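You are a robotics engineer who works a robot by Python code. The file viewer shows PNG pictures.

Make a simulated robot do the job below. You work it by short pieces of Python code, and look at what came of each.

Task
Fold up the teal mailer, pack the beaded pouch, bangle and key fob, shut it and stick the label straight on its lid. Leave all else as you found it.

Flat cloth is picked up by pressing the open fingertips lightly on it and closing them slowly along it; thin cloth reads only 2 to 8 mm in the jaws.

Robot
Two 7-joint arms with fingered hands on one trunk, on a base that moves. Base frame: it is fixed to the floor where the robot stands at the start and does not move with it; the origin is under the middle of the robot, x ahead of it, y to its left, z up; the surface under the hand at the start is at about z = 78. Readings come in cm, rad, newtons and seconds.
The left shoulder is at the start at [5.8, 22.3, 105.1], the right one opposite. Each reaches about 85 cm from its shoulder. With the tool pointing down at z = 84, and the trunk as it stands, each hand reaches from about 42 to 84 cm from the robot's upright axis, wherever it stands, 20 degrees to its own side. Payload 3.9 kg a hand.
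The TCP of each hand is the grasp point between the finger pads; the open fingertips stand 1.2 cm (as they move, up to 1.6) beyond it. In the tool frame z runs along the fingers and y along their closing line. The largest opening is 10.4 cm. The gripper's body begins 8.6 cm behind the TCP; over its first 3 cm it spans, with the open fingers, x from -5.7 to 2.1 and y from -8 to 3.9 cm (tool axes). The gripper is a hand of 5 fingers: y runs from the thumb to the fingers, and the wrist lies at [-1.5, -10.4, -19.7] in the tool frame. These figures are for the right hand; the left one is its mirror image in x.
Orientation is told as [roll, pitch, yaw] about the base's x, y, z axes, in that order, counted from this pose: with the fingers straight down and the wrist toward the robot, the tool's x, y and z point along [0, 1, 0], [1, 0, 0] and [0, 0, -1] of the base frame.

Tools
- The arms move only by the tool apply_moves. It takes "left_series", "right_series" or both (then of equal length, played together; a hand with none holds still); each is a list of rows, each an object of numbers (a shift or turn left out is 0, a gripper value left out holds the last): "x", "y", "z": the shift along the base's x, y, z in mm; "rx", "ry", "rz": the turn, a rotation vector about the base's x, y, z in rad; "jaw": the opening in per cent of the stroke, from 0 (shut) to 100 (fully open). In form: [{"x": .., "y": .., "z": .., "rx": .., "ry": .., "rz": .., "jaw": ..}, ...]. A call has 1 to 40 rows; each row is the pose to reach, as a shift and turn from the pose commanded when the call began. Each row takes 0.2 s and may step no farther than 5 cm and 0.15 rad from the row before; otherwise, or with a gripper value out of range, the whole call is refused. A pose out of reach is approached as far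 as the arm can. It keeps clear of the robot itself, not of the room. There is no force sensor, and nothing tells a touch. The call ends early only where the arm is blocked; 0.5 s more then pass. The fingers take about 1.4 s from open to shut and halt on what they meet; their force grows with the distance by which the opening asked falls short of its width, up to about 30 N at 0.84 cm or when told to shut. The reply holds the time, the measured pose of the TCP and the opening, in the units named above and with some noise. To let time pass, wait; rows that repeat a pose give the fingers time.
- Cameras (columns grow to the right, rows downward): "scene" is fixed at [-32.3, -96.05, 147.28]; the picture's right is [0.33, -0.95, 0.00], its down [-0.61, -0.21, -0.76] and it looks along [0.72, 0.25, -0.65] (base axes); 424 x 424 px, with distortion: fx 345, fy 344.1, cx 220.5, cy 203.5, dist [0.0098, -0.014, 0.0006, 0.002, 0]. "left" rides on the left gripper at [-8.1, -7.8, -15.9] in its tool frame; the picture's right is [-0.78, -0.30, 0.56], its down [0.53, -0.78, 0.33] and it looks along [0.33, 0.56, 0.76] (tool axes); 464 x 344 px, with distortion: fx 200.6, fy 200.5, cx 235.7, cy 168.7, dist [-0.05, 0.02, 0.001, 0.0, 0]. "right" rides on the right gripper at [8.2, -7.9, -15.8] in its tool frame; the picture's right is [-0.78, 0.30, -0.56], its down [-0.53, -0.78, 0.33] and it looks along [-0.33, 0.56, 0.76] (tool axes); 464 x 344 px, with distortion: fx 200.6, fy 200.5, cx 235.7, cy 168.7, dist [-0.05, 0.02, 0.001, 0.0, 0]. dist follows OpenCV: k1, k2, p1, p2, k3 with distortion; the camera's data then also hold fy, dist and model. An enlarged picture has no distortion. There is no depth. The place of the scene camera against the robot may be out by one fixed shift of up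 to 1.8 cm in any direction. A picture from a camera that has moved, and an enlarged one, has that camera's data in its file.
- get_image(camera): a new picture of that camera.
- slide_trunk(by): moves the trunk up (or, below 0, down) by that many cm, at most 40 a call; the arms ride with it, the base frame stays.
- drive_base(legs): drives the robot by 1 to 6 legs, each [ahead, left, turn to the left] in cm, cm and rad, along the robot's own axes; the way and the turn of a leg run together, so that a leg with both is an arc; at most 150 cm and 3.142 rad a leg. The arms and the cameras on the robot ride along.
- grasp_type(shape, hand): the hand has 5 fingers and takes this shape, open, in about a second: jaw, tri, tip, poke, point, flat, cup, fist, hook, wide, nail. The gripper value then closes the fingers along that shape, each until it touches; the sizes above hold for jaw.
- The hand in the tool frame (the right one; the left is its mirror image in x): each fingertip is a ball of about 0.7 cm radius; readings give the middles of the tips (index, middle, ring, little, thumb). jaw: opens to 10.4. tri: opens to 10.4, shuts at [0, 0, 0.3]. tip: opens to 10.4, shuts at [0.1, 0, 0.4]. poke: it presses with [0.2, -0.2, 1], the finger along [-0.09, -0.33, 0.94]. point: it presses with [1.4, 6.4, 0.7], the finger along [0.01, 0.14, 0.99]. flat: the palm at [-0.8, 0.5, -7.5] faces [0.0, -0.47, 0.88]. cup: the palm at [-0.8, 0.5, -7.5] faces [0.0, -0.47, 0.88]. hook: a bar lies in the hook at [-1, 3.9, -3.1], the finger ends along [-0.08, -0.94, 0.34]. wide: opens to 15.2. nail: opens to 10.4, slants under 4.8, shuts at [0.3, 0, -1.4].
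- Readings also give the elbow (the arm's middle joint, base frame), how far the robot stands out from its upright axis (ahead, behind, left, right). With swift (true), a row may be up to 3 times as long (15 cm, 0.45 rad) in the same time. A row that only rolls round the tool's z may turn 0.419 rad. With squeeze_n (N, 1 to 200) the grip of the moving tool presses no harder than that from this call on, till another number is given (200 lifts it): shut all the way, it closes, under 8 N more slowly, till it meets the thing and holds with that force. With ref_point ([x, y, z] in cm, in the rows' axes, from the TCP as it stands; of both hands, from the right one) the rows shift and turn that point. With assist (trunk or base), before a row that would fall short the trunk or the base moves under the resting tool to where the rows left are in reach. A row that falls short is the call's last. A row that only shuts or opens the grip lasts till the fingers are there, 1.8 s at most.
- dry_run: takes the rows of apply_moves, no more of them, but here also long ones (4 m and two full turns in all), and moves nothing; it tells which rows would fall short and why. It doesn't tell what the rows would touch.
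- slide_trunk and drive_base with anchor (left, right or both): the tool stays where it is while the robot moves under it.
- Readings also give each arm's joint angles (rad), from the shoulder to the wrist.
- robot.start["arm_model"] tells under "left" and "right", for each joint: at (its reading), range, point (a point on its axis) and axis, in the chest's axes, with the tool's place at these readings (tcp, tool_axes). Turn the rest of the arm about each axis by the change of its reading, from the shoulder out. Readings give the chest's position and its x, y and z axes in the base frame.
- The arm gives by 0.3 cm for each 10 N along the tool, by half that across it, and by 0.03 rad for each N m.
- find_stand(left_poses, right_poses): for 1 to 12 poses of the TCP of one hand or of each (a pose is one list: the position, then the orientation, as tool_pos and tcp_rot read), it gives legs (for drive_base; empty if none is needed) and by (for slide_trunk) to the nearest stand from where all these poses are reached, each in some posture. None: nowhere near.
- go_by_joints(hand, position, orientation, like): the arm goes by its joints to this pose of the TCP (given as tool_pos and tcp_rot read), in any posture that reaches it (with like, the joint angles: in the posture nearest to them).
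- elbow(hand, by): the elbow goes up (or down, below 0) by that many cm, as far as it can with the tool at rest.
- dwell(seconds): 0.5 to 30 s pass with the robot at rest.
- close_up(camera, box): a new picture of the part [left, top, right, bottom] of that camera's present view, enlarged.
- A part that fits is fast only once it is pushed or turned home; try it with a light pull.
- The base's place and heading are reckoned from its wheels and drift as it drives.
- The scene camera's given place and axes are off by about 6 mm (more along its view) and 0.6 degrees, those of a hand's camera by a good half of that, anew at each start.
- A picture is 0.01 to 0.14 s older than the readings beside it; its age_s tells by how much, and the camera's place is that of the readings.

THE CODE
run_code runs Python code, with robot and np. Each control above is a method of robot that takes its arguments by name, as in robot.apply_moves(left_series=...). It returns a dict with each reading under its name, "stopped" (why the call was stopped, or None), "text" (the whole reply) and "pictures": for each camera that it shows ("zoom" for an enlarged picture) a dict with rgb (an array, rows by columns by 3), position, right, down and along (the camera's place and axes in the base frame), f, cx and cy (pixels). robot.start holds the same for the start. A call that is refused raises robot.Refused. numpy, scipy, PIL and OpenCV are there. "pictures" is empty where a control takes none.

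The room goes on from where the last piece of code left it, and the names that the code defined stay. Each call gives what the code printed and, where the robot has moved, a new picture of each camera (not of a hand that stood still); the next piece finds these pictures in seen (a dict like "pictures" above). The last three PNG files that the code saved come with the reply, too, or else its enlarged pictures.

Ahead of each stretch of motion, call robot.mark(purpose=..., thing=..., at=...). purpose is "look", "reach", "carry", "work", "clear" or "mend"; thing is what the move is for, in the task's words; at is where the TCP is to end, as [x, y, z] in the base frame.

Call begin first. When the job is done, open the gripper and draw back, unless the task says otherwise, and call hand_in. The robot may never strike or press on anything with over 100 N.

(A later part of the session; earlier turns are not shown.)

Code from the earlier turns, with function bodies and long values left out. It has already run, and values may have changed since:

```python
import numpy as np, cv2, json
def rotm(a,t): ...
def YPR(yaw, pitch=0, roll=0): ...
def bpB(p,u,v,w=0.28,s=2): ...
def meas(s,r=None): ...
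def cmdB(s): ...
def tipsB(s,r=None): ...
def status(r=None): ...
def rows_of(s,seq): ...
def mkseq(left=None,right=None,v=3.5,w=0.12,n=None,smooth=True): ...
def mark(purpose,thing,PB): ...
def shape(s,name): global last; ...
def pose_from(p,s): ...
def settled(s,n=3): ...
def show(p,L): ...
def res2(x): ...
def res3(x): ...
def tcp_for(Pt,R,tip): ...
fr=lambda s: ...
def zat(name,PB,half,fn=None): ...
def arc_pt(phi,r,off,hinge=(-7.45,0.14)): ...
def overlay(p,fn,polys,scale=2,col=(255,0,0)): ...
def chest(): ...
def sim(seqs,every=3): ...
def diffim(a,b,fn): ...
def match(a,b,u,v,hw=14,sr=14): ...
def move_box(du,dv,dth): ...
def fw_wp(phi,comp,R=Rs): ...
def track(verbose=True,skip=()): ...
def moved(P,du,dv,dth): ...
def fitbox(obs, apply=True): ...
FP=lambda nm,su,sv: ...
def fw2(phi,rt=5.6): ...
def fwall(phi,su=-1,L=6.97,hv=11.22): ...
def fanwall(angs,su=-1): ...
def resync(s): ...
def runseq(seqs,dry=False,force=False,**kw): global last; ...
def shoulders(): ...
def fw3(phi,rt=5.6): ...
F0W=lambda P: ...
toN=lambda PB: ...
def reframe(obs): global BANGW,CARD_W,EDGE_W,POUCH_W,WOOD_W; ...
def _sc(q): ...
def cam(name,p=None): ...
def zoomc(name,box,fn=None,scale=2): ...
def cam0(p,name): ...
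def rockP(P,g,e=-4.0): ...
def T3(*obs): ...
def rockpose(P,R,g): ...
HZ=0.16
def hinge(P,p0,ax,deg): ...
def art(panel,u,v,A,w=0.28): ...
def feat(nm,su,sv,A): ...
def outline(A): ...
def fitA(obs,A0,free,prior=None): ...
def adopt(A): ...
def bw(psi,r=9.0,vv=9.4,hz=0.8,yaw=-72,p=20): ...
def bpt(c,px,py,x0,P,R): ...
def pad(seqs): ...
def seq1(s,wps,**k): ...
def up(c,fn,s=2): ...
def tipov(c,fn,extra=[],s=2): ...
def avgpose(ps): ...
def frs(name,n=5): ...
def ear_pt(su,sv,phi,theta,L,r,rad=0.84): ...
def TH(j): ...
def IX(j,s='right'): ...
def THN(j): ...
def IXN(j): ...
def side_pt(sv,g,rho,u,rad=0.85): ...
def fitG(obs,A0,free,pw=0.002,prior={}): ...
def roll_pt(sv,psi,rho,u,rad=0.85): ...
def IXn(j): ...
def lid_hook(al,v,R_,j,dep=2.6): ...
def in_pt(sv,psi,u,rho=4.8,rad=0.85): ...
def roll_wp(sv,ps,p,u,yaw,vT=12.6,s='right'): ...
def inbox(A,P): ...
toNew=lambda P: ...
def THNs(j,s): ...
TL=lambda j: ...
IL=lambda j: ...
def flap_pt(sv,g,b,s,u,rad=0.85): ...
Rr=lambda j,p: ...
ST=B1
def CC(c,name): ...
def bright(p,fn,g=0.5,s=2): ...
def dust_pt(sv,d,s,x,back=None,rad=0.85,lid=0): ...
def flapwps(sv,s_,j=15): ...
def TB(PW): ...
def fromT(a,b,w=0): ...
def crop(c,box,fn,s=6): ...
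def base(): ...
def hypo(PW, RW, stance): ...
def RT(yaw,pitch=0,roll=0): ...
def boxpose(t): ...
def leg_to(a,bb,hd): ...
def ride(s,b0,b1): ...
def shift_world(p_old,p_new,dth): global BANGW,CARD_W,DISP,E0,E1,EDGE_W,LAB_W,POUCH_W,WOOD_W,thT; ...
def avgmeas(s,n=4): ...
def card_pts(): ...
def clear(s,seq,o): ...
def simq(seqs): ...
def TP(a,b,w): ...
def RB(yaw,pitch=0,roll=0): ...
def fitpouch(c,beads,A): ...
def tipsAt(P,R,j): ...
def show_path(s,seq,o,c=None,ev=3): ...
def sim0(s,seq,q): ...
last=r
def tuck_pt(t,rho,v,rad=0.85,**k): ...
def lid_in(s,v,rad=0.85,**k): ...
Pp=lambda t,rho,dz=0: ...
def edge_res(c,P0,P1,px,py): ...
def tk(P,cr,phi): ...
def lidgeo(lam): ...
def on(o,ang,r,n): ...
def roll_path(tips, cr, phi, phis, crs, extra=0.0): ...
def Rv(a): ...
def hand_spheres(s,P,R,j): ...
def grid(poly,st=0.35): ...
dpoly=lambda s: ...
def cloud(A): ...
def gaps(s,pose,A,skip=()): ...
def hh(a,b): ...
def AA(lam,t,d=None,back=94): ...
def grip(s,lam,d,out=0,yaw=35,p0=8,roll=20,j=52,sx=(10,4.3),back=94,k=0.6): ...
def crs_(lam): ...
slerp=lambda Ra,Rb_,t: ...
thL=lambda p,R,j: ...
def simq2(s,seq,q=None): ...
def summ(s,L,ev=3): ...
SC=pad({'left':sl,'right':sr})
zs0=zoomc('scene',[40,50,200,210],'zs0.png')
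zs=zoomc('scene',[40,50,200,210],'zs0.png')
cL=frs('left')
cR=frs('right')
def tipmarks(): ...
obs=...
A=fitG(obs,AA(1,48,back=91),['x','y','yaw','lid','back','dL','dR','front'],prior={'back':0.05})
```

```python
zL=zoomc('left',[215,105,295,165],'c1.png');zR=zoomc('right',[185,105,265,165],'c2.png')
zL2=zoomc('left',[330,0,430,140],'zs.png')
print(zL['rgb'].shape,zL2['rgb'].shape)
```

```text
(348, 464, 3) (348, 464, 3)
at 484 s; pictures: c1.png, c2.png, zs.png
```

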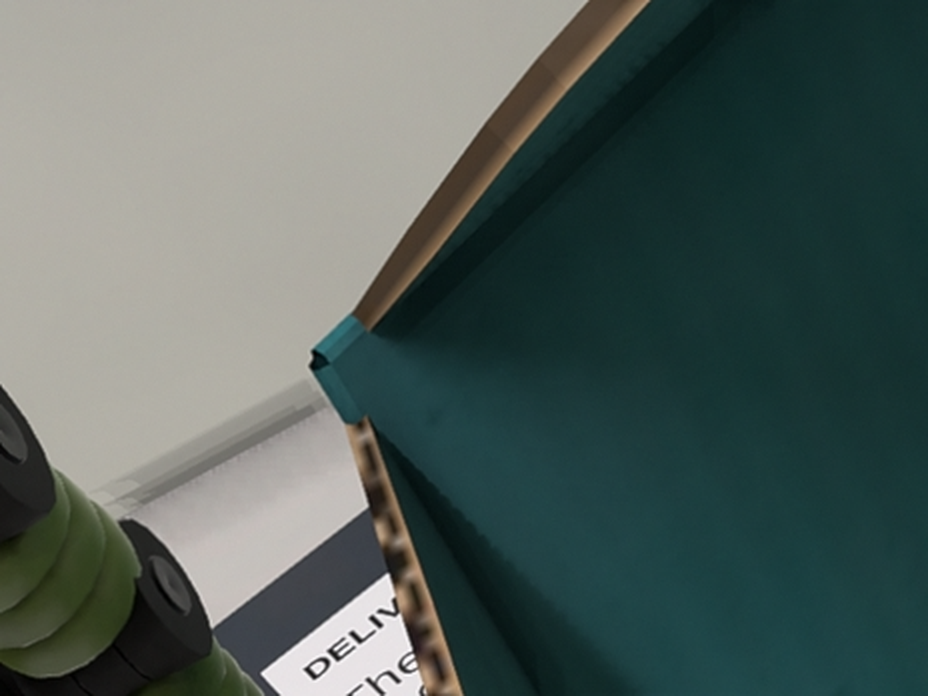

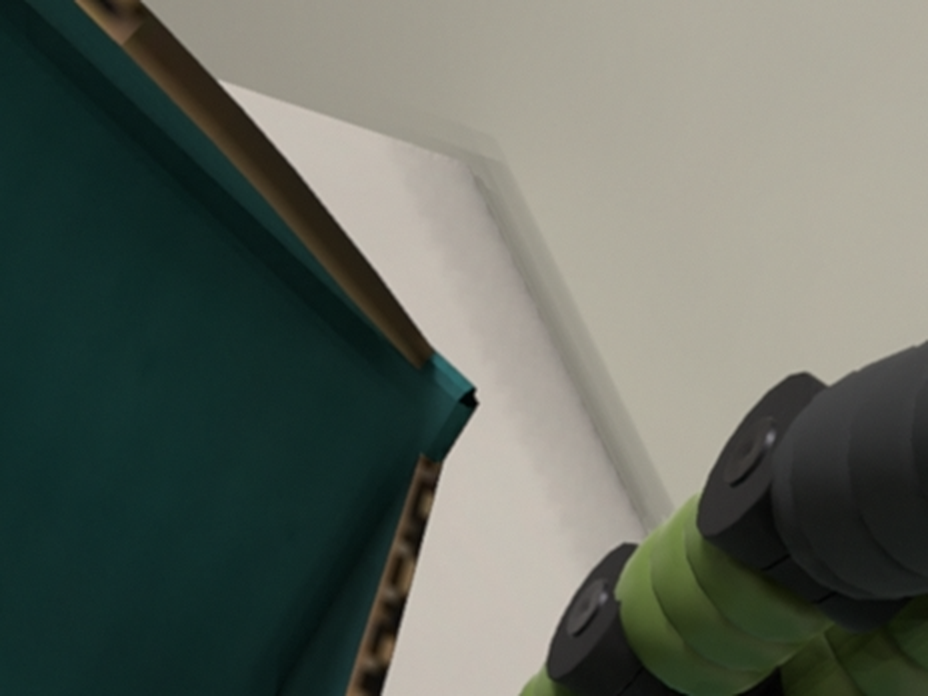

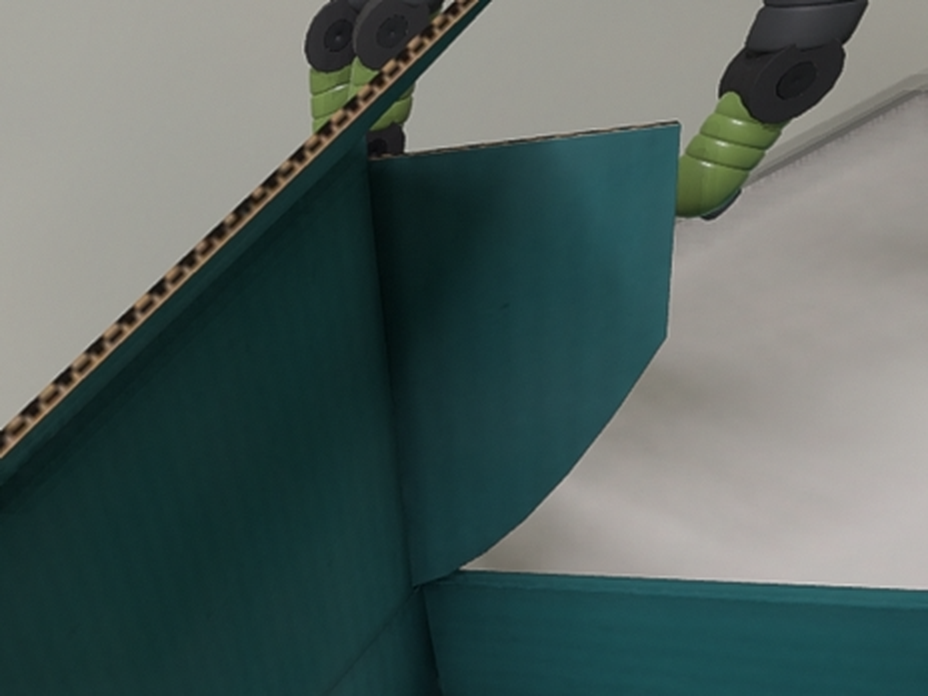

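```python
print('L corner',T3((zL,319,360),(zs,186,289)))
print('L flaptop',T3((zL,358,419),(cR,211,66)),T3((zL,358,419),(zs,188,300)))
print('R corner',T3((zR,468,397),(zs,535,299)))
print('R flaptop',T3((zR,431,459),(zL2,369,157)),T3((zR,431,459),(zs,538,311)))
print('R hinge',T3((zL2,414,587),(zs,581,512)),'L hinge',T3((cR,190,238),(zs,243,497)))
print('R dust2',T3((zL2,679,123),(cR,412,404)),T3((zL2,679,123),(zs,586,382)),'R dust1',T3((zL2,666,338),(cR,368,467)))
print('L dust2',T3((cL,525,396),(cR,82,57)),T3((cR,82,57),(zs,108,374)),'L dust1',T3((cL,571,458),(cR,89,140)))
print('front R',T3((cR,94,627),(zs0,527,645)),'front L',T3((cL,840,607),(zs0,141,636)),bpB(cR,112,665,0),bpB(cL,828,646,0),bpB(zs,601,600,0))
print(HZ,art('lid',28.78,10.43,AA(1,59,back=90),0.14),art('dust',25.95,16.53,AA(1,59,back=90),0.14),art('dust',20.72,16.53,AA(1,59,back=90),0.14))
```

```text
L corner (array([ 6.62, 10.23, 21.59]), [0.12, 0.12])
L flaptop (array([ 6.22, 10.4 , 21.15]), [0.13, 0.13]) (array([ 6.53, 10.25, 20.95]), [0.12, 0.12])
R corner (array([  6.12, -10.58,  21.95]), [0.05, 0.05])
R flaptop (array([  6.28, -10.48,  21.11]), [0.1, 0.1]) (array([  6.23, -10.59,  21.19]), [0.09, 0.09])
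R hinge (array([  7.24, -11.17,   7.03]), [0.09, 0.09]) L hinge (array([ 6.47, 10.25,  8.12]), [0.2, 0.2])
R dust2 (array([  1.54, -13.84,  18.83]), [0.22, 0.22]) (array([  1.58, -14.11,  18.78]), [0.23, 0.23]) R dust1 (array([  1.7 , -13.83,  13.53]), [0.18, 0.18])
L dust2 (array([ 1.53, 13.83, 18.7 ]), [0.02, 0.02]) (array([ 1.42, 13.58, 18.78]), [0.01, 0.01]) L dust1 (array([ 1.55, 13.82, 13.71]), [0.13, 0.13])
front R (array([ -7.81, -11.21,   7.23]), [0.03, 0.03]) front L (array([-8.12, 11.12,  7.18]), [0.02, 0.02]) [ -7.39 -11.54   0.  ] [-7.78 11.3   0.  ] [  8.02 -11.49   0.  ]
0.16 [ 7.19 10.43 21.52] [ 2.15 13.85 18.6 ] [ 2.25 13.85 13.37]
at 484 s; pictures: none, as the robot has not moved
```

```python
A.update(x=-0.15,y=-0.1,yaw=0.5,back=94.0,lid=-1.6,tuck=59,front=86)
adopt(A);ST.update(A)
HG=np.array([6.92,0,7.3])
def lidP(lam,s,n,v): 
    P=on(HG,lam,s,n);P[1]=v;return P
RG={'right':rotm([1,0,0],np.radians(2))@YPR(36,50),'left':rotm([1,0,0],-np.radians(2))@YPR(-36,50)}
def gpose(s,lam,si,ni,vth,j=53,R=None):
    R=RG[s] if R is None else R;sv=1 if s=='left' else -1
    P=tcp_for(lidP(lam,si,ni,0),R,IX(j,s));P[1]+=sv*vth-(P+R@TH(j))[1];return P,R,j
KEY=[(2.4,15.7,0.7,13.9,53),(2.4,15.75,-0.1,12.3,53),(2.4,15.6,-0.5,11.0,53),(2.4,15.1,-0.55,10.75,53),(3.5,14.65,-0.55,10.75,53),(12,14.65,-0.45,10.7,53),(20,14.6,0.0,10.7,53),(28,14.2,0.75,10.7,52),(36,13.1,0.85,10.7,50),(44,12.1,0.85,10.7,48),(52,11.2,0.85,10.8,47)]
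for k in KEY:
    p=gpose('right',*k);P,R,j=p;th=P+R@TH(j);ix=P+R@IX(j);md=P+R@(IX(j)+[-1.7,0,0]);rg=P+R@(IX(j)+[-3.4,0,-0.4])
    s_,n_=tk(th,HG,k[0]);ov=abs(th[1])-10.4;d=np.degrees(np.arctan2(-n_,ov)+np.arcsin(0.85/np.hypot(n_,ov)))
    print(k[0],'thumb',th.round(1),'s,x',round(s_,1),round(np.sqrt(n_**2+ov**2-.72),1),'d',round(d),'ix v',ix[1].round(1),'mid',np.round(tk(md,HG,k[0]),2),md[1].round(1),'ring',np.round(tk(rg,HG,k[0]),2),gaps('right',p,AA(k[0],59,max(d,56)),skip=('T0','I0','M0')))
```

```text
2.4 thumb [  3.6 -13.9  17.6] s,x 10.4 4.5 d 50 ix v -10.9 mid [15.61  1.7 ] -12.3 ring [15.78  2.46] {'dR': (0.3, 'T1')}
2.4 thumb [  2.8 -12.3  17.6] s,x 10.5 4.1 d 75 ix v -9.3 mid [15.66  0.9 ] -10.7 ring [15.83  1.66] {'tuck': (1.2, 'I1'), 'dR': (0.3, 'T1')}
2.4 thumb [  2.4 -11.   17.5] s,x 10.3 4.0 d 94 ix v -8.0 mid [15.51  0.5 ] -9.4 ring [15.68  1.26] {'lid': (1.2, 'R0'), 'tuck': (0.9, 'I1'), 'dR': (0.7, 'T1')}
2.4 thumb [  2.4 -10.8  17. ] s,x 9.8 4.1 d 97 ix v -7.7 mid [15.01  0.45] -9.1 ring [15.18  1.21] {'lid': (0.8, 'R0'), 'tuck': (0.5, 'I1'), 'dR': (0.7, 'T1')}
3.5 thumb [  2.1 -10.8  16.5] s,x 9.5 4.2 d 97 ix v -7.7 mid [14.54  0.44] -9.1 ring [14.7   1.21] {'lid': (0.5, 'R0'), 'tuck': (0.1, 'I1'), 'dR': (0.7, 'T1')}
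12 thumb [  0.1 -10.7  16.1] s,x 10.1 4.8 d 97 ix v -7.7 mid [14.4   0.52] -9.1 ring [14.44  1.29] {'lid': (0.5, 'R0'), 'tuck': (0.3, 'I1'), 'dR': (0.7, 'T1')}
20 thumb [ -1.4 -10.7  15.6] s,x 10.7 4.9 d 96 ix v -7.7 mid [14.21  0.92] -9.1 ring [14.15  1.7 ] {'lid': (0.7, 'M1'), 'tuck': (0.5, 'I1'), 'dR': (0.7, 'T1')}
28 thumb [ -2.4 -10.7  14.9] s,x 11.1 4.6 d 97 ix v -7.7 mid [13.69  1.61] -9.1 ring [13.51  2.37] {'lid': (0.7, 'I1'), 'tuck': (0.7, 'I1'), 'dR': (0.8, 'T1')}
36 thumb [ -3.3 -10.7  13.2] s,x 10.8 4.7 d 97 ix v -7.8 mid [12.47  1.63] -9.2 ring [12.2   2.36] {'lid': (0.4, 'I1'), 'tuck': (0.4, 'I1'), 'dR': (0.7, 'T1')}
44 thumb [ -4.  -10.7  11.6] s,x 10.7 4.8 d 97 ix v -7.9 mid [11.37  1.54] -9.3 ring [11.    2.22] {'lid': (0.5, 'I1'), 'tuck': (0.9, 'I1'), 'dR': (0.7, 'T1')}
52 thumb [ -4.4 -10.8   9.9] s,x 10.6 4.8 d 95 ix v -8.0 mid [10.38  1.43] -9.4 ring [9.92 2.05] {'lid': (0.7, 'I1'), 'dR': (0.6, 'T1')}
at 484 s; pictures: none, as the robot has not moved
```

```python
W1={}
for s in('left','right'):
    P,R,j=cmdB(s);p0=gpose(s,2.4,15.3,1.0,15.9,54,R=slerp(R,RG[s],.8))
    W1[s]=[(*p0,2.0),(*gpose(s,*KEY[0]),1.2),(*gpose(s,*KEY[1]),0.8),(*gpose(s,*KEY[2]),0.6)]
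S1=mkseq(left=W1['left'],right=W1['right'])
for i,(a,b) in enumerate(zip(S1['left'],S1['right'])): print(i,b[0].round(1),gaps('right',b,AA(2.4,59)),gaps('left',a,AA(2.4,59)))
for s in S1: summ(s,simq2(s,S1[s]+[gpose(s,*k) for k in KEY[3:]]),4)
runseq(S1,dry=True)
```

```text
0 [  4.9 -15.   18.4] {} {}
1 [  5.1 -15.   19.3] {} {}
2 [  5.3 -14.8  20. ] {} {}
3 [  5.3 -14.7  20.3] {} {}
4 [  5.3 -13.8  20.5] {'lid': (1.4, 'I0'), 'dR': (1.1, 'T1')} {'lid': (1.3, 'I0'), 'dL': (1.1, 'T1')}
5 [  5.3 -12.6  20.5] {'lid': (0.9, 'I0'), 'tuck': (1.0, 'I0'), 'dR': (0.1, 'T1')} {'lid': (0.9, 'I0'), 'tuck': (1.0, 'I0'), 'dL': (0.1, 'T1')}
6 [  4.9 -11.9  20.6] {'lid': (0.8, 'I0'), 'tuck': (0.7, 'I0'), 'dR': (-0.7, 'T1')} {'lid': (0.8, 'I0'), 'tuck': (0.7, 'I0'), 'dL': (-0.7, 'T1')}
7 [  4.5 -11.2  20.6] {'lid': (0.8, 'I0'), 'tuck': (0.5, 'I0'), 'dR': (-0.5, 'T1')} {'lid': (0.8, 'I0'), 'tuck': (0.5, 'I0'), 'dL': (-0.5, 'T1')}
8 [  4.3 -10.7  20.5] {'lid': (0.8, 'I0'), 'tuck': (0.4, 'I0'), 'dR': (0.1, 'T1')} {'lid': (0.8, 'I0'), 'tuck': (0.4, 'I0'), 'dL': (0.1, 'T1')}
9 [  4.1 -10.1  20.4] {'lid': (0.7, 'M0'), 'tuck': (0.2, 'I0'), 'dR': (0.6, 'T2')} {'lid': (0.7, 'M0'), 'tuck': (0.2, 'I0'), 'dL': (0.6, 'T2')}
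10 [ 4.1 -9.9 20.4] {'lid': (0.6, 'M0'), 'tuck': (0.2, 'I0'), 'dR': (0.8, 'T2')} {'lid': (0.6, 'M0'), 'tuck': (0.2, 'I0'), 'dL': (0.8, 'T2')}
left max dq [0.09 0.05 0.04 0.06 0.19 0.07 0.05] q2max 0.76 err 0.0
   0 [ 1.2  0.7 -1.1  1.9  0.6 -0.9  0.9] elbow T [ 19. -28.] 25
   4 [ 0.9  0.7 -1.   2.  -0.  -0.7  1.1] elbow T [ 17. -31.] 19
   8 [ 0.9  0.6 -1.   2.  -0.1 -0.7  1.1] elbow T [ 15. -29.] 17
   12 [ 0.9  0.6 -1.   2.  -0.2 -0.7  1.1] elbow T [ 14. -29.] 16
   16 [ 0.7  0.6 -1.   2.1 -0.4 -0.8  1.2] elbow T [ 13. -32.] 13
   18 [ 0.6  0.6 -1.   2.1 -0.5 -0.7  1.2] elbow T [ 12. -35.] 11
right max dq [0.08 0.04 0.08 0.07 0.09 0.09 0.16] q2max 0.84 err 0.0
   0 [ 0.9  0.8 -0.6  1.5  1.5 -0.9 -0.3] elbow T [-63.   5.] 22
   4 [ 0.7  0.8 -0.3  1.6  1.8 -0.6 -0.8] elbow T [-64.   2.] 17
   8 [ 0.6  0.8 -0.4  1.7  1.8 -0.5 -0.8] elbow T [-64.   1.] 16
   12 [ 0.6  0.8 -0.4  1.7  1.7 -0.5 -0.8] elbow T [-64.   0.] 15
   16 [ 0.3  0.8 -0.3  1.9  1.8 -0.5 -0.9] elbow T [-68.  -5.] 14
   18 [ 0.2  0.8 -0.2  1.9  1.9 -0.5 -1. ] elbow T [-68.  -7.] 12
DRY 11 every row is in reach
at 484 s; pictures: scene
```

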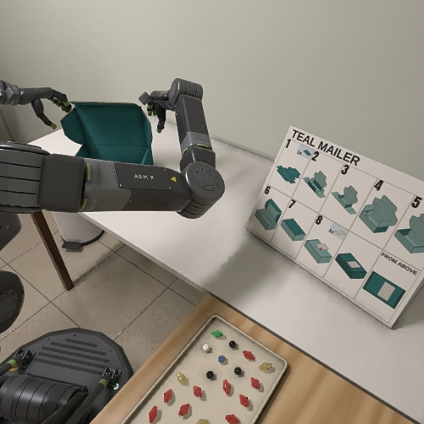

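```python
mark('work','dust flaps of the teal mailer',S1['right'][-1][0])
r=runseq(S1);status()
zs=zoomc('scene',[40,50,200,210],'zs0.png')
cL=frs('left');cR=frs('right')
A=AA(2.4,59,94)
overlay(zs,'zs.png',outline(A));overlay(cL,'c1.png',outline(A));overlay(cR,'c2.png',outline(A))
for s in('left','right'): print(s,[np.round(tk(p,HG,2.4),2) for p in tipsB(s,last)])
```

```text
t 486.2 stopped None
left jaw tcpB [ 3.98 10.   20.46] meas-cmd [-0.11  0.13  0.08] rot [0.007, 0.003, 0.003] open 5.5 elbowB [-22.  52.  17.] q [ 0.88  0.6  -1.02  2.03 -0.15 -0.75  1.11]
   tips tool [[-0.6, 3.5, 0.37], [1.07, 3.58, 0.38], [2.73, 3.53, 0.1], [4.26, 3.78, -1.14], [-0.05, -3.58, 0.24]] 
   tipsB [[5.69, 8.1, 22.96], [6.72, 9.42, 22.97], [7.49, 10.92, 23.07], [7.75, 12.65, 24.01], [2.23, 11.12, 17.54]]
right jaw tcpB [  4.04 -10.02  20.17] meas-cmd [-0.05 -0.15 -0.21] rot [-0.002, -0.003, -0.004] open 5.56 elbowB [-41. -30.  16.] q [ 0.59  0.77 -0.39  1.73  1.71 -0.51 -0.72]
   tips tool [[0.67, 3.53, 0.35], [-1.06, 3.57, 0.27], [-2.84, 3.5, -0.05], [-4.23, 3.68, -1.22], [0.01, -3.63, 0.28]] 
   tipsB [[5.7, -8.07, 22.72], [6.68, -9.5, 22.76], [7.49, -11.12, 22.86], [7.66, -12.73, 23.7], [2.33, -11.15, 17.17]]
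left pos sd [0. 0. 0.] ang sd [0. 0. 0.]
right pos sd [0. 0. 0.] ang sd [0. 0. 0.]
left [array([15.69, -0.57]), array([15.67,  0.45]), array([15.73,  1.23]), array([16.66,  1.53]), array([10.43, -4.26])]
right [array([15.46, -0.57]), array([15.46,  0.41]), array([15.53,  1.22]), array([16.36,  1.43]), array([10.05, -4.18])]
at 486 s; pictures: scene, right, left, zs.png, c1.png, c2.png
```

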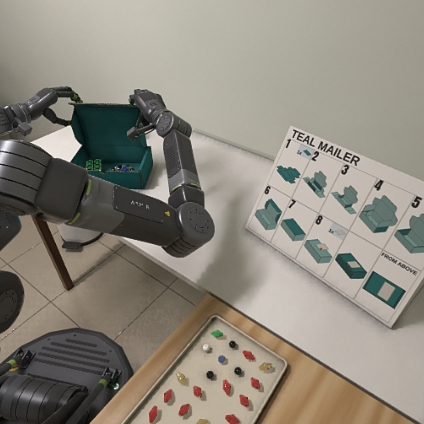

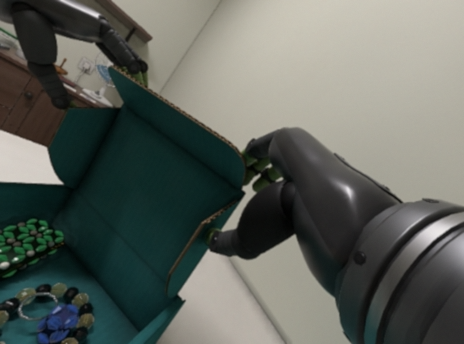

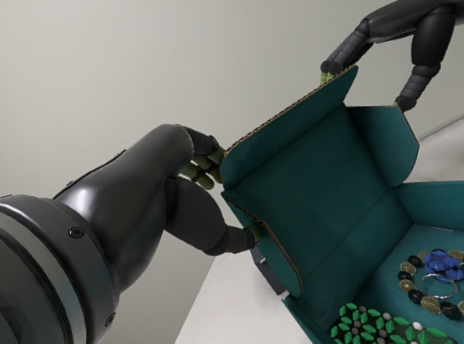

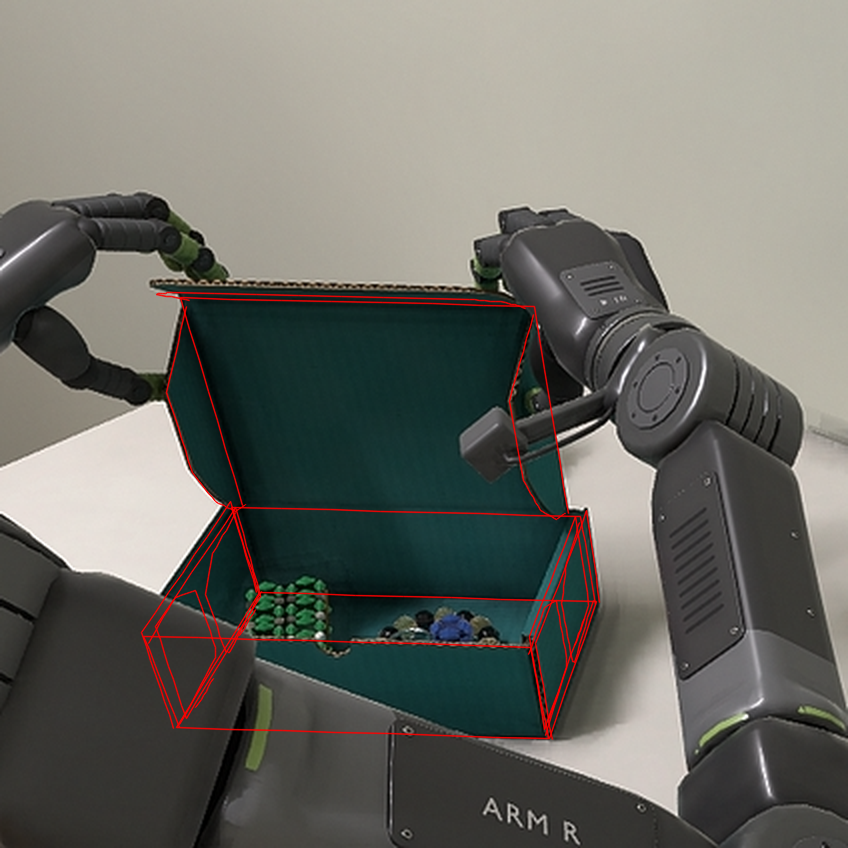

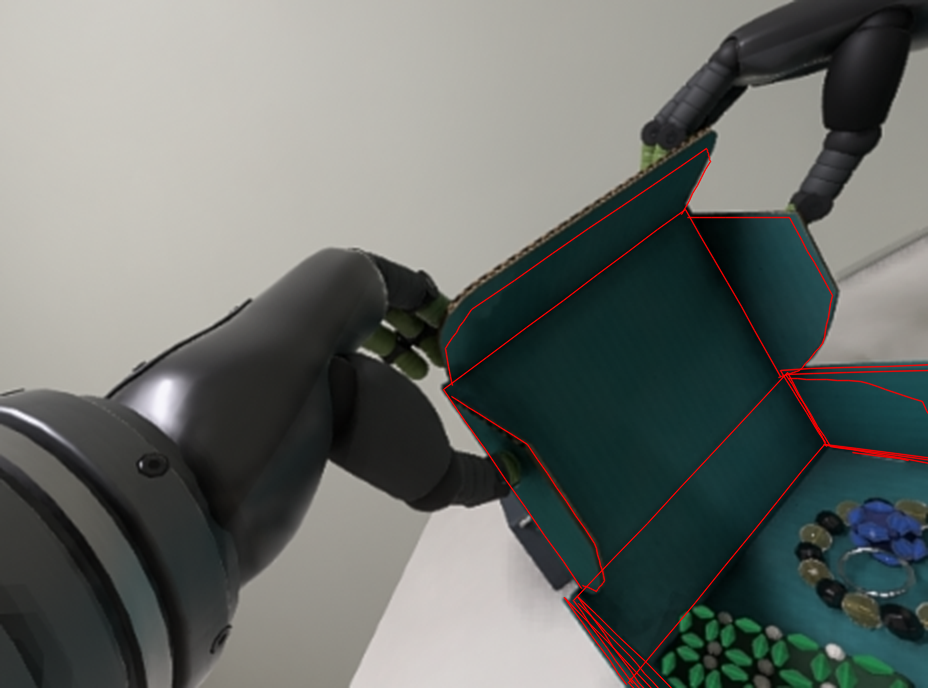

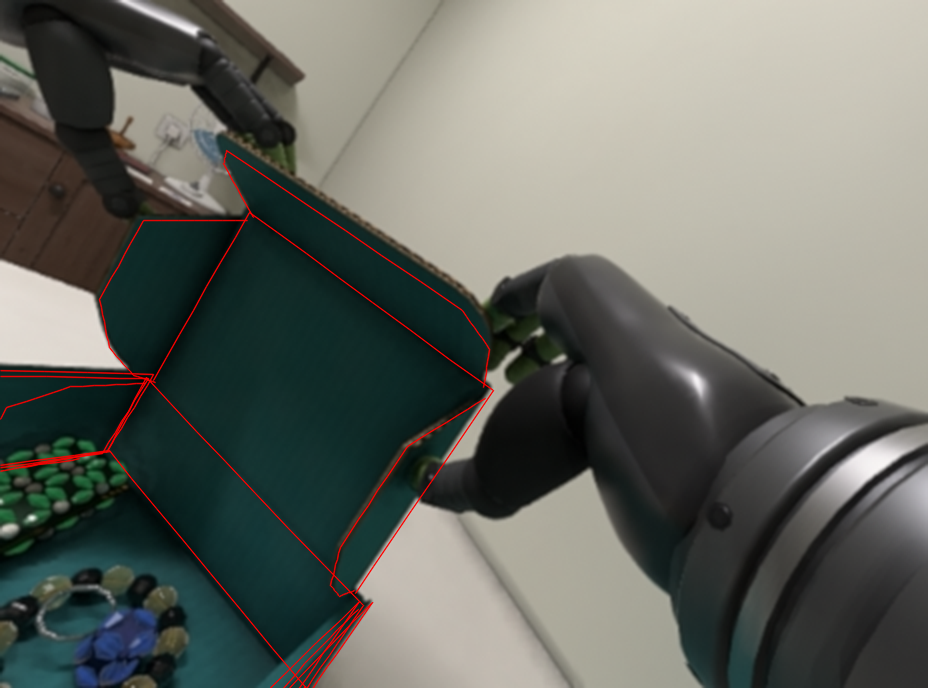

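```python
def kseq(s,keys,ns):
    out=[]
    for a,b,n in zip(keys[:-1],keys[1:],ns):
        for i in range(1,n+1): out.append(gpose(s,*(np.array(a)+(np.array(b)-np.array(a))*i/n)))
    return out
S2={s:kseq(s,KEY[2:7],[1,2,4,4]) for s in('left','right')}
mark('work','lid of the teal mailer',S2['right'][-1][0])
r=runseq(S2);status()
zs=zoomc('scene',[40,50,200,210],'zs0.png')
cL=frs('left');cR=frs('right')
A=AA(20,59,96)
overlay(zs,'zs.png',outline(A));overlay(cL,'c1.png',outline(A));overlay(cR,'c2.png',outline(A))
for s in('left','right'): print(s,[np.round(tk(p,HG,20),2) for p in tipsB(s,last)])
```

```text
t 489.0 stopped None
left jaw tcpB [ 0.11  9.79 18.64] meas-cmd [-0.14  0.22  0.1 ] rot [0.004, 0.002, 0.004] open 5.49 elbowB [-24.  52.  15.] q [ 0.78  0.6  -1.03  2.13 -0.26 -0.82  1.13]
   tips tool [[-0.7, 3.29, 0.46], [1.07, 3.58, 0.38], [2.73, 3.53, 0.1], [4.26, 3.78, -1.14], [-0.01, -3.59, 0.36]] 
   tipsB [[1.71, 7.85, 20.93], [2.85, 9.22, 21.16], [3.62, 10.71, 21.25], [3.87, 12.45, 22.19], [-1.54, 10.88, 15.63]]
right jaw tcpB [ 0.31 -9.54 18.28] meas-cmd [ 0.06  0.03 -0.26] rot [-0.002, -0.003, -0.004] open 4.55 elbowB [-45. -31.  15.] q [ 0.44  0.82 -0.33  1.85  1.72 -0.46 -0.74]
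   tips tool [[0.6, 3.13, 0.46], [-1.13, 2.96, 0.38], [-2.85, 2.58, 0.04], [-4.23, 2.73, -1.25], [-0.11, -2.88, 0.2]] 
   tipsB [[1.87, -7.74, 20.45], [2.74, -9.24, 20.33], [3.34, -10.93, 20.2], [3.42, -12.6, 21.09], [-1.0, -10.55, 15.91]]
left pos sd [0. 0. 0.] ang sd [0. 0. 0.]
right pos sd [0. 0. 0.] ang sd [0. 0. 0.]
left [array([14.59, -0.24]), array([14.41,  0.91]), array([14.24,  1.67]), array([15.03,  2.23]), array([10.72, -5.11])]
right [array([14.09, -0.25]), array([13.67,  0.53]), array([13.35,  1.05]), array([14.16,  1.43]), array([10.8 , -4.49])]
at 489 s; pictures: scene, right, left, zs.png, c1.png, c2.png
```

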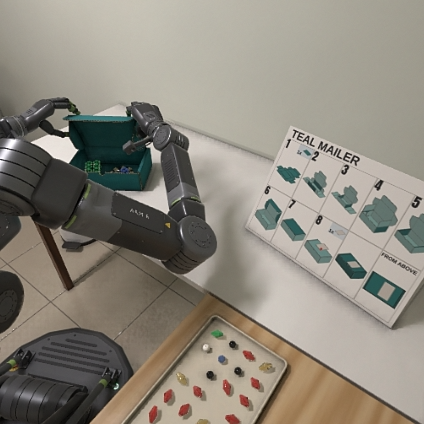

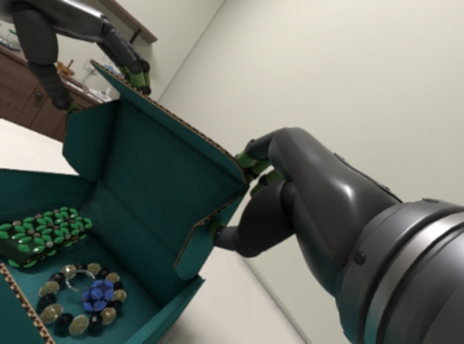

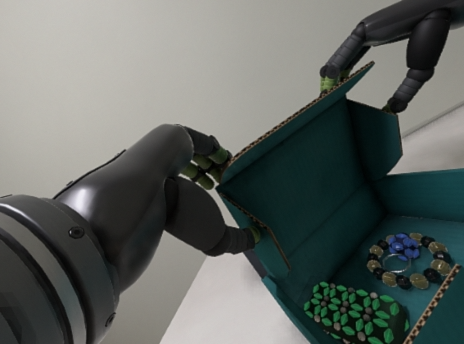

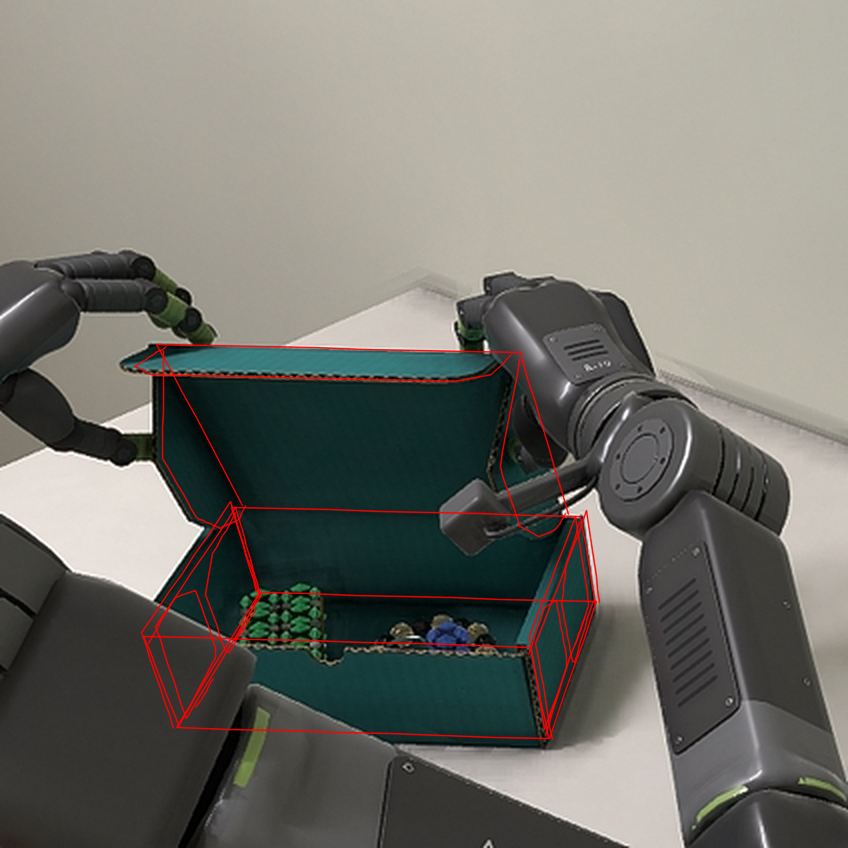

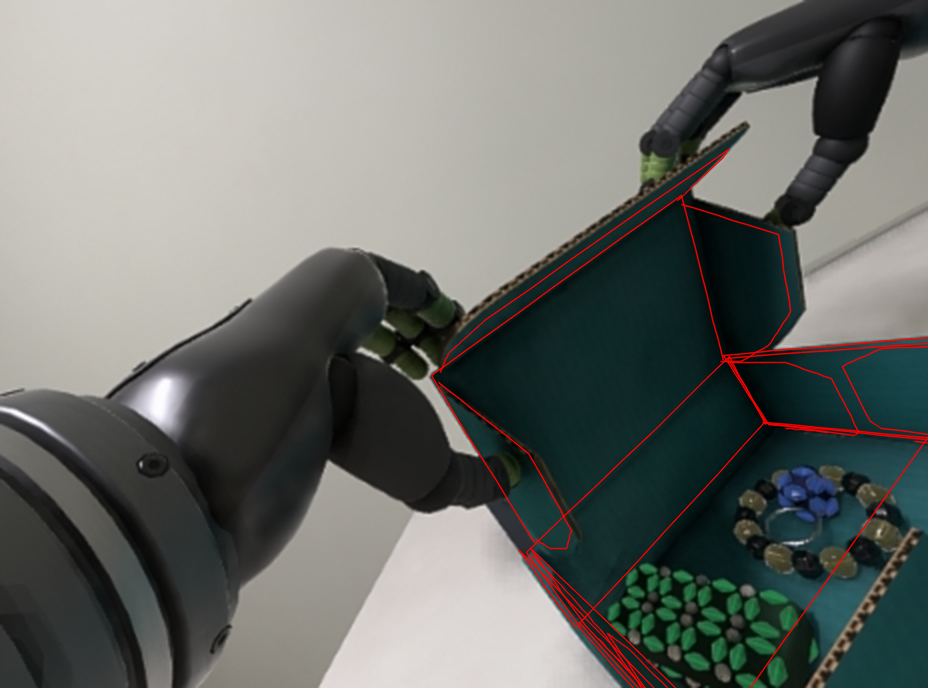

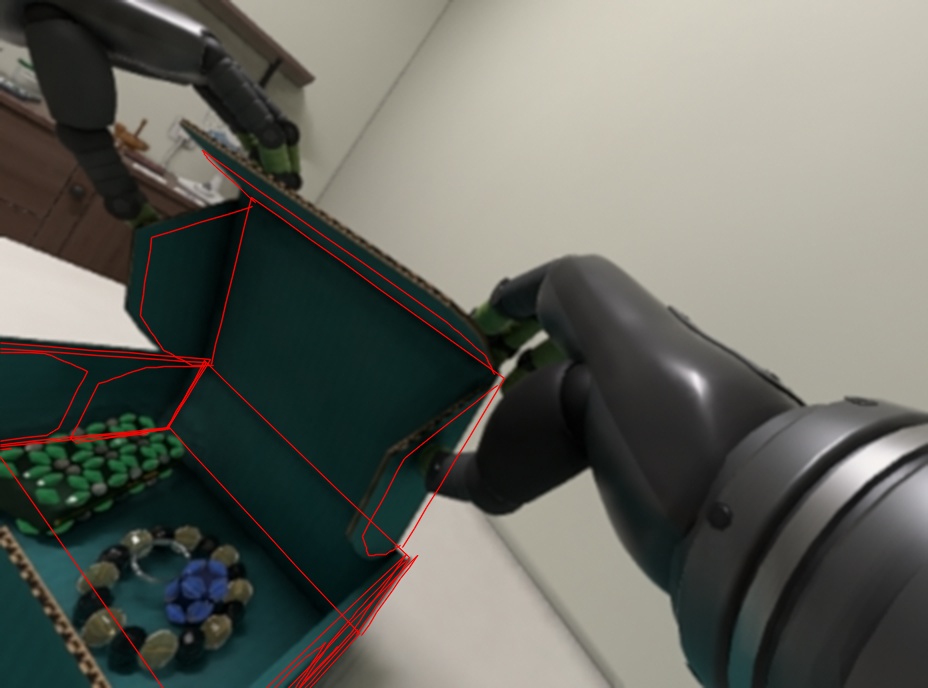

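```python
obs=[(zs,'front',-14.41,-11.22,0.14,524,652),(zs,'base',-7.5,-11.74,0.0,546,747),(zs,'base',7.5,-11.74,0.0,599,607),(zs,'lid',28.9,10.43,0.14,160,345),(zs,'dust',26.3,16.7,0.14,156,461),(zs,'dust',21.0,16.7,0.14,188,520),
(cL,'lid',28.9,10.43,0.14,432,377),(cL,'dust',26.3,-16.7,0.14,794,227),(cL,'dust',21.0,-16.7,0.14,804,306),(cL,'dust',21.0,16.7,0.14,582,537),(cL,'dust',26.3,16.7,0.14,530,451),
(cR,'dust',26.3,16.7,0.14,135,230),(cR,'dust',21.0,16.7,0.14,125,306),(cR,'dust',26.3,-16.7,0.14,387,452),(cR,'dust',21.0,-16.7,0.14,348,534),(cR,'lid',28.9,-10.43,0.14,501,374)]
A=fitG(obs,AA(20,59,96),['x','y','yaw','lid','back','dL','dR'],prior={'back':0.15})
overlay(zs,'zs.png',outline(A));overlay(cL,'c1.png',outline(A));overlay(cR,'c2.png',outline(A))
print(art('lid',14.5,0,A,0.14),art('lid',28.85,0,A,0.14));print(last['text'])
```

```text
{'x': -0.51, 'y': 0.15, 'yaw': -0.55, 'lid': 15.11, 'back': 95.2, 'dL': 97.85, 'dR': 98.25} res [0.12 0.28 0.19 0.57 0.14 0.11 0.16 0.11 0.15 0.24 0.11 0.16 0.21 0.1  0.1  0.02]
[6.29 0.09 7.22] [ 1.31  0.13 20.68]
time_s: 489.0
left_tool_pos: [43.54, -22.73, 96.73]
left_tcp_rot: [-0.041, -0.889, -0.314]
left_opening: 5.49
left_shape: jaw
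left_fingertips: [[-0.7, 3.29, 0.46], [1.07, 3.58, 0.38], [2.73, 3.53, 0.1], [4.26, 3.78, -1.14], [-0.01, -3.59, 0.36]]
left_joint angles: [0.778, 0.602, -1.033, 2.128, -0.258, -0.815, 1.133]
left_elbow: [8.54, 11.48, 93.01]
right_tool_pos: [49.05, -41.26, 96.37]
right_tcp_rot: [0.039, -0.894, 0.873]
right_opening: 4.55
right_shape: jaw
right_fingertips: [[0.6, 3.13, 0.46], [-1.13, 2.96, 0.38], [-2.85, 2.58, 0.04], [-4.23, 2.73, -1.25], [-0.11, -2.88, 0.2]]
right_joint angles: [0.438, 0.819, -0.33, 1.847, 1.724, -0.456, -0.74]
right_elbow: [11.45, -74.3, 92.94]
left joints allow a turn about the tool's z of: [4.014, -1.571]
right joints allow a turn about the tool's z of: [0.0, -2.967]
trunk travel left (down, up): [-25.4, 13.7]
robot x, y, heading: [-7.88, -30.53, 0.131]
stands out: [59.4, 39.2, 46.9, 53.7]
chest position: [-8.66, -30.71, 113.86]
chest axes: [[0.9885, 0.1345, -0.0694], [-0.1348, 0.9909, 0.0006], [0.0688, 0.0088, 0.9976]]
at 489 s; pictures: zs.png, c1.png, c2.png
```

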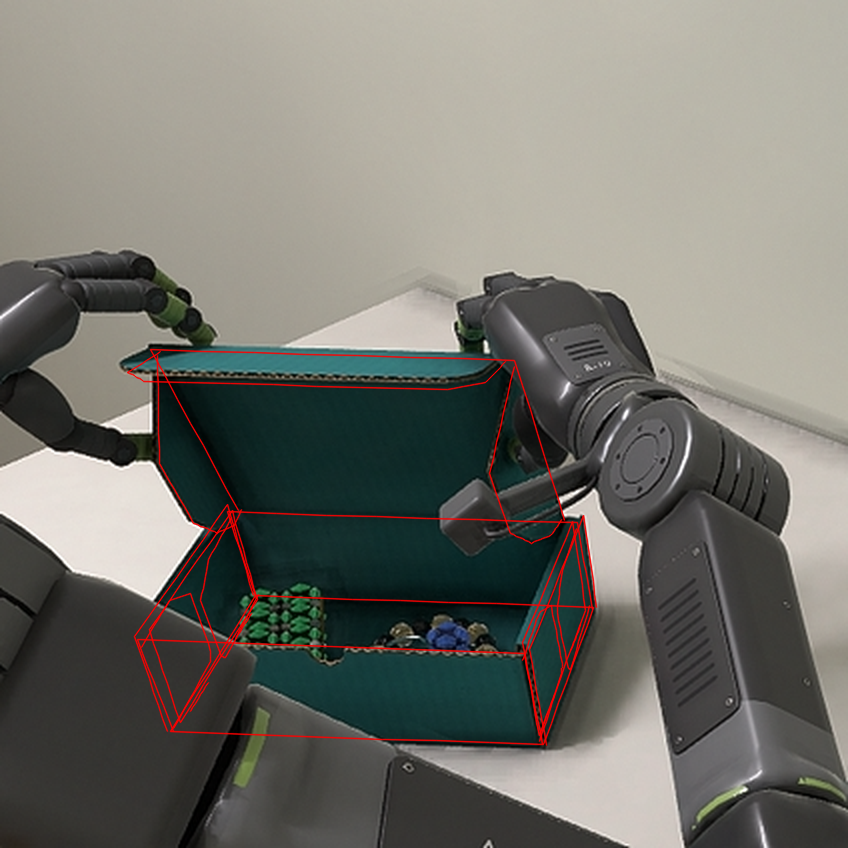

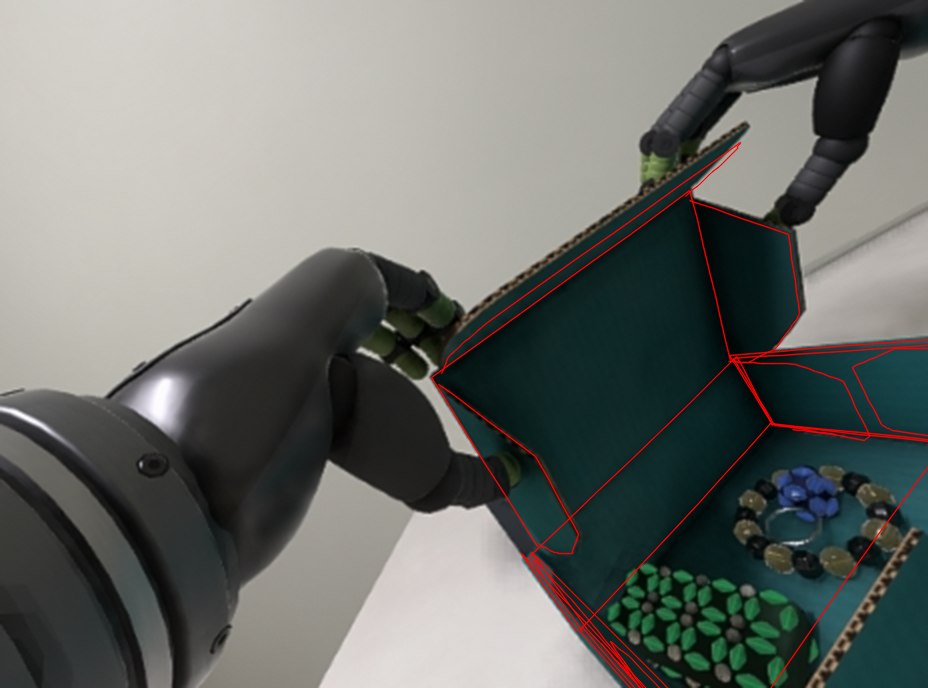

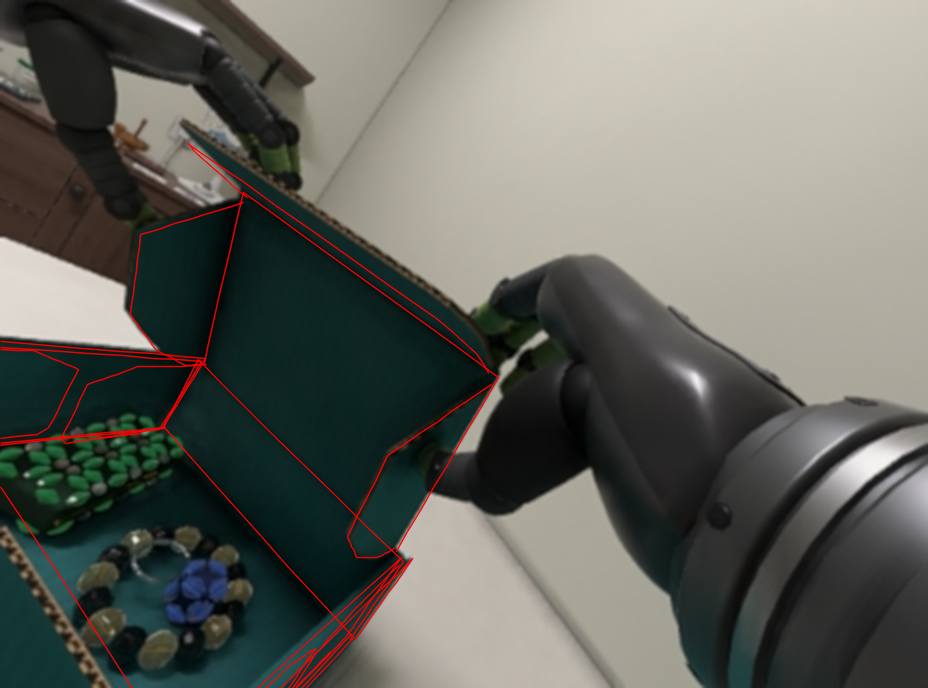

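```python
A['tuck']=56
adopt(A);ST.update(A);HG=np.array([6.85,0,7.25])
print([ (j['range']) for j in robot.start['arm_model']['right']['joints']] if 'joints' in robot.start['arm_model']['right'] else robot.start['arm_model']['right'].keys())
JE={'left':53,'right':44}
def st0(s):
    P,R,j=cmdB(s);ix=P+R@IX(JE[s],s);return P,R,np.round(tk(ix,HG,20.3),2),(P+R@TH(JE[s])).round(2)
for s in JE: RG[s]=cmdB(s)[1];print(s,st0(s)[2:], [np.round(tk(p,HG,20.3),2) for p in tipsB(s,last)])
```

```text
dict_keys(['at', 'range', 'point', 'axis', 'slides', 'tcp', 'tool_axes'])
left (array([14.47,  0.57]), array([-1.04, 10.54, 15.62])) [array([14.46,  0.33]), array([14.29,  1.46]), array([14.11,  2.2 ]), array([14.91,  2.75]), array([10.63, -4.59])]
right (array([14.16,  0.35]), array([ -0.59, -10.69,  15.98])) [array([13.91,  0.45]), array([13.48,  1.24]), array([13.15,  1.77]), array([13.95,  2.17]), array([10.63, -3.78])]
at 489 s; pictures: none, as the robot has not moved
```

```python
print(np.round(robot.start['arm_model']['right']['range'],2).tolist())
K3={'left':[(20.3,14.47,0.57,10.54,53),(28,13.9,0.6,10.55,51),(38,12.9,0.55,10.6,47),(47,11.9,0.55,10.65,45),(55,11.0,0.55,10.7,44)],
    'right':[(20.3,14.16,0.35,10.69,44),(28,13.65,0.5,10.69,44),(38,12.75,0.55,10.69,44),(47,11.85,0.55,10.7,44),(55,11.0,0.55,10.75,44)]}
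S3={s:kseq(s,K3[s],[3,4,3,3]) for s in K3}
lams=np.concatenate([np.linspace(a[0],b[0],n+1)[1:] for a,b,n in zip(K3['left'][:-1],K3['left'][1:],[3,4,3,3])])
for i in range(0,13,2):
    for s in S3:
        P,R,j=S3[s][i];th=P+R@TH(j);print(round(lams[i]),s,th.round(1),np.round(tk(th,HG,lams[i]),1),gaps(s,S3[s][i],AA(lams[i],56,97,back=94),skip=('T0','I0','M0')))
S3['right']=[(P,R,53.) for P,R,j in S3['right']]
for s in S3: summ(s,simq2(s,S3[s]),4)
runseq(S3,dry=True)
```

```text
[[-1.15, 2.97], [-0.4, 2.57], [-2.57, 2.57], [0.03, 2.51], [-2.86, 2.86], [-2.01, 2.01], [-3.0, 3.0]]
23 left [-1.5 10.5 15.3] [10.7 -4.6] {'lid': (0.5, 'I1'), 'tuck': (0.5, 'I1'), 'dL': (0.6, 'T1')}
23 right [ -1.1 -10.7  15.6] [10.8 -4. ] {'lid': (0.2, 'I1'), 'tuck': (0.2, 'I1'), 'dR': (0.7, 'T1')}
28 left [-2.4 10.6 14.6] [10.8 -4.8] {'lid': (0.3, 'I1'), 'tuck': (0.3, 'I1'), 'dL': (0.6, 'T1')}
28 right [ -2.  -10.7  14.9] [10.9 -4.2] {'lid': (0.1, 'I1'), 'tuck': (0.1, 'I1'), 'dR': (0.7, 'T1')}
33 left [-3.1 10.6 13.7] [10.9 -4.9] {'lid': (0.0, 'I1'), 'tuck': (0.0, 'I1'), 'dL': (0.6, 'T1')}
33 right [ -2.8 -10.7  13.9] [10.8 -4.4] {'lid': (-0.1, 'I1'), 'tuck': (-0.1, 'I1'), 'dR': (0.7, 'T1')}
38 left [-3.7 10.6 12.8] [10.9 -4.9] {'lid': (0.0, 'I1'), 'tuck': (0.0, 'I1'), 'dL': (0.7, 'T1')}
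38 right [ -3.4 -10.7  13. ] [10.8 -4.6] {'lid': (0.1, 'I1'), 'tuck': (0.1, 'I1'), 'dR': (0.7, 'T1')}
44 left [-4.2 10.6 11.6] [10.9 -4.9] {'lid': (0.2, 'I1'), 'tuck': (0.5, 'I1'), 'dL': (0.7, 'T1')}
44 right [ -4.1 -10.7  11.7] [10.8 -4.8] {'lid': (0.2, 'I1'), 'tuck': (0.5, 'I1'), 'dR': (0.7, 'T1')}
50 left [-4.6 10.7 10.4] [10.8 -5. ] {'lid': (0.3, 'I1'), 'tuck': (1.0, 'I1'), 'dL': (0.7, 'T1')}
50 right [ -4.5 -10.7  10.5] [10.7 -4.9] {'lid': (0.3, 'I1'), 'tuck': (1.1, 'I1'), 'dR': (0.8, 'T1')}
55 left [-4.8 10.7  9.3] [10.7 -4.9] {'lid': (0.4, 'I1'), 'tuck': (1.5, 'I2'), 'dL': (0.7, 'T1')}
55 right [ -4.7 -10.8   9.3] [10.7 -4.9] {'lid': (0.4, 'I1'), 'tuck': (1.5, 'I2'), 'dR': (0.8, 'T1')}
left max dq [0.02 0.   0.   0.01 0.03 0.01 0.01] q2max 0.59 err 0.0
   0 [ 0.8  0.6 -1.   2.1 -0.3 -0.8  1.1] elbow T [ 14. -31.] 14
   4 [ 0.7  0.6 -1.   2.2 -0.4 -0.8  1.2] elbow T [ 13. -32.] 13
   8 [ 0.6  0.6 -1.   2.1 -0.5 -0.8  1.2] elbow T [ 12. -34.] 12
   12 [ 0.5  0.6 -1.   2.1 -0.5 -0.7  1.2] elbow T [ 11. -35.] 11
right max dq [0.02 0.01 0.01 0.01 0.01 0.01 0.03] q2max 0.83 err 0.0
   0 [ 0.4  0.8 -0.3  1.9  1.8 -0.5 -0.8] elbow T [-67.  -3.] 15
   4 [ 0.3  0.8 -0.3  1.9  1.8 -0.5 -0.8] elbow T [-68.  -4.] 14
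   8 [ 0.2  0.8 -0.2  1.9  1.8 -0.5 -0.9] elbow T [-68.  -6.] 13
   12 [ 0.2  0.7 -0.2  1.9  1.9 -0.5 -1. ] elbow T [-68.  -8.] 12
DRY 13 every row is in reach
at 489 s; pictures: scene
```

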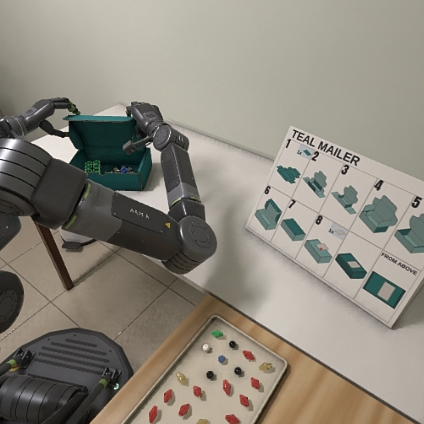

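```python
mark('work','lid of the teal mailer',S3['right'][-1][0])
r=runseq({s:q[:7] for s,q in S3.items()});status()
zs=zoomc('scene',[40,50,200,210],'zs0.png')
cL=frs('left');cR=frs('right')
A=AA(38,56,97,back=94)
overlay(zs,'zs.png',outline(A));overlay(cL,'c1.png',outline(A));overlay(cR,'c2.png',outline(A))
for s in('left','right'): print(s,[np.round(tk(p,HG,38),2) for p in tipsB(s,last)])
```

```text
t 490.9 stopped None
left jaw tcpB [-2.54  9.63 15.72] meas-cmd [-0.35  0.03  0.2 ] rot [0.004, 0.002, 0.004] open 4.35 elbowB [-27.  52.  13.] q [ 0.65  0.6  -1.04  2.17 -0.39 -0.81  1.16]
   tips tool [[-0.62, 2.92, 0.39], [1.16, 2.91, 0.32], [2.71, 2.49, -0.02], [4.21, 2.84, -1.25], [-0.06, -2.57, 0.19]] 
   tipsB [[-1.12, 7.93, 17.76], [-0.14, 9.42, 17.75], [0.32, 10.99, 17.6], [0.6, 12.66, 18.61], [-3.81, 10.38, 13.61]]
right jaw tcpB [-2.12 -9.62 15.38] meas-cmd [-0.14  0.1  -0.14] rot [-0.002, -0.006, -0.007] open 4.34 elbowB [-47. -31.  14.] q [ 0.28  0.82 -0.26  1.9   1.8  -0.43 -0.87]
   tips tool [[0.62, 3.08, 0.45], [-1.07, 2.91, 0.43], [-2.75, 2.52, -0.09], [-4.33, 2.71, -1.19], [-0.18, -2.93, 0.31]] 
   tipsB [[-0.63, -7.81, 17.52], [0.27, -9.25, 17.37], [0.74, -10.99, 17.35], [1.09, -12.71, 18.14], [-3.33, -10.65, 12.9]]
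left pos sd [0. 0. 0.] ang sd [0. 0. 0.]
right pos sd [0. 0. 0.] ang sd [0. 0. 0.]
left [array([13.19,  0.19]), array([12.58,  0.96]), array([12.17,  1.23]), array([12.8 ,  2.07]), array([11.57, -4.48])]
right [array([12.7 ,  0.44]), array([12.02,  1.04]), array([11.72,  1.4 ]), array([12.13,  2.16]), array([10.72, -4.54])]
at 491 s; pictures: scene, right, left, zs.png, c1.png, c2.png
```

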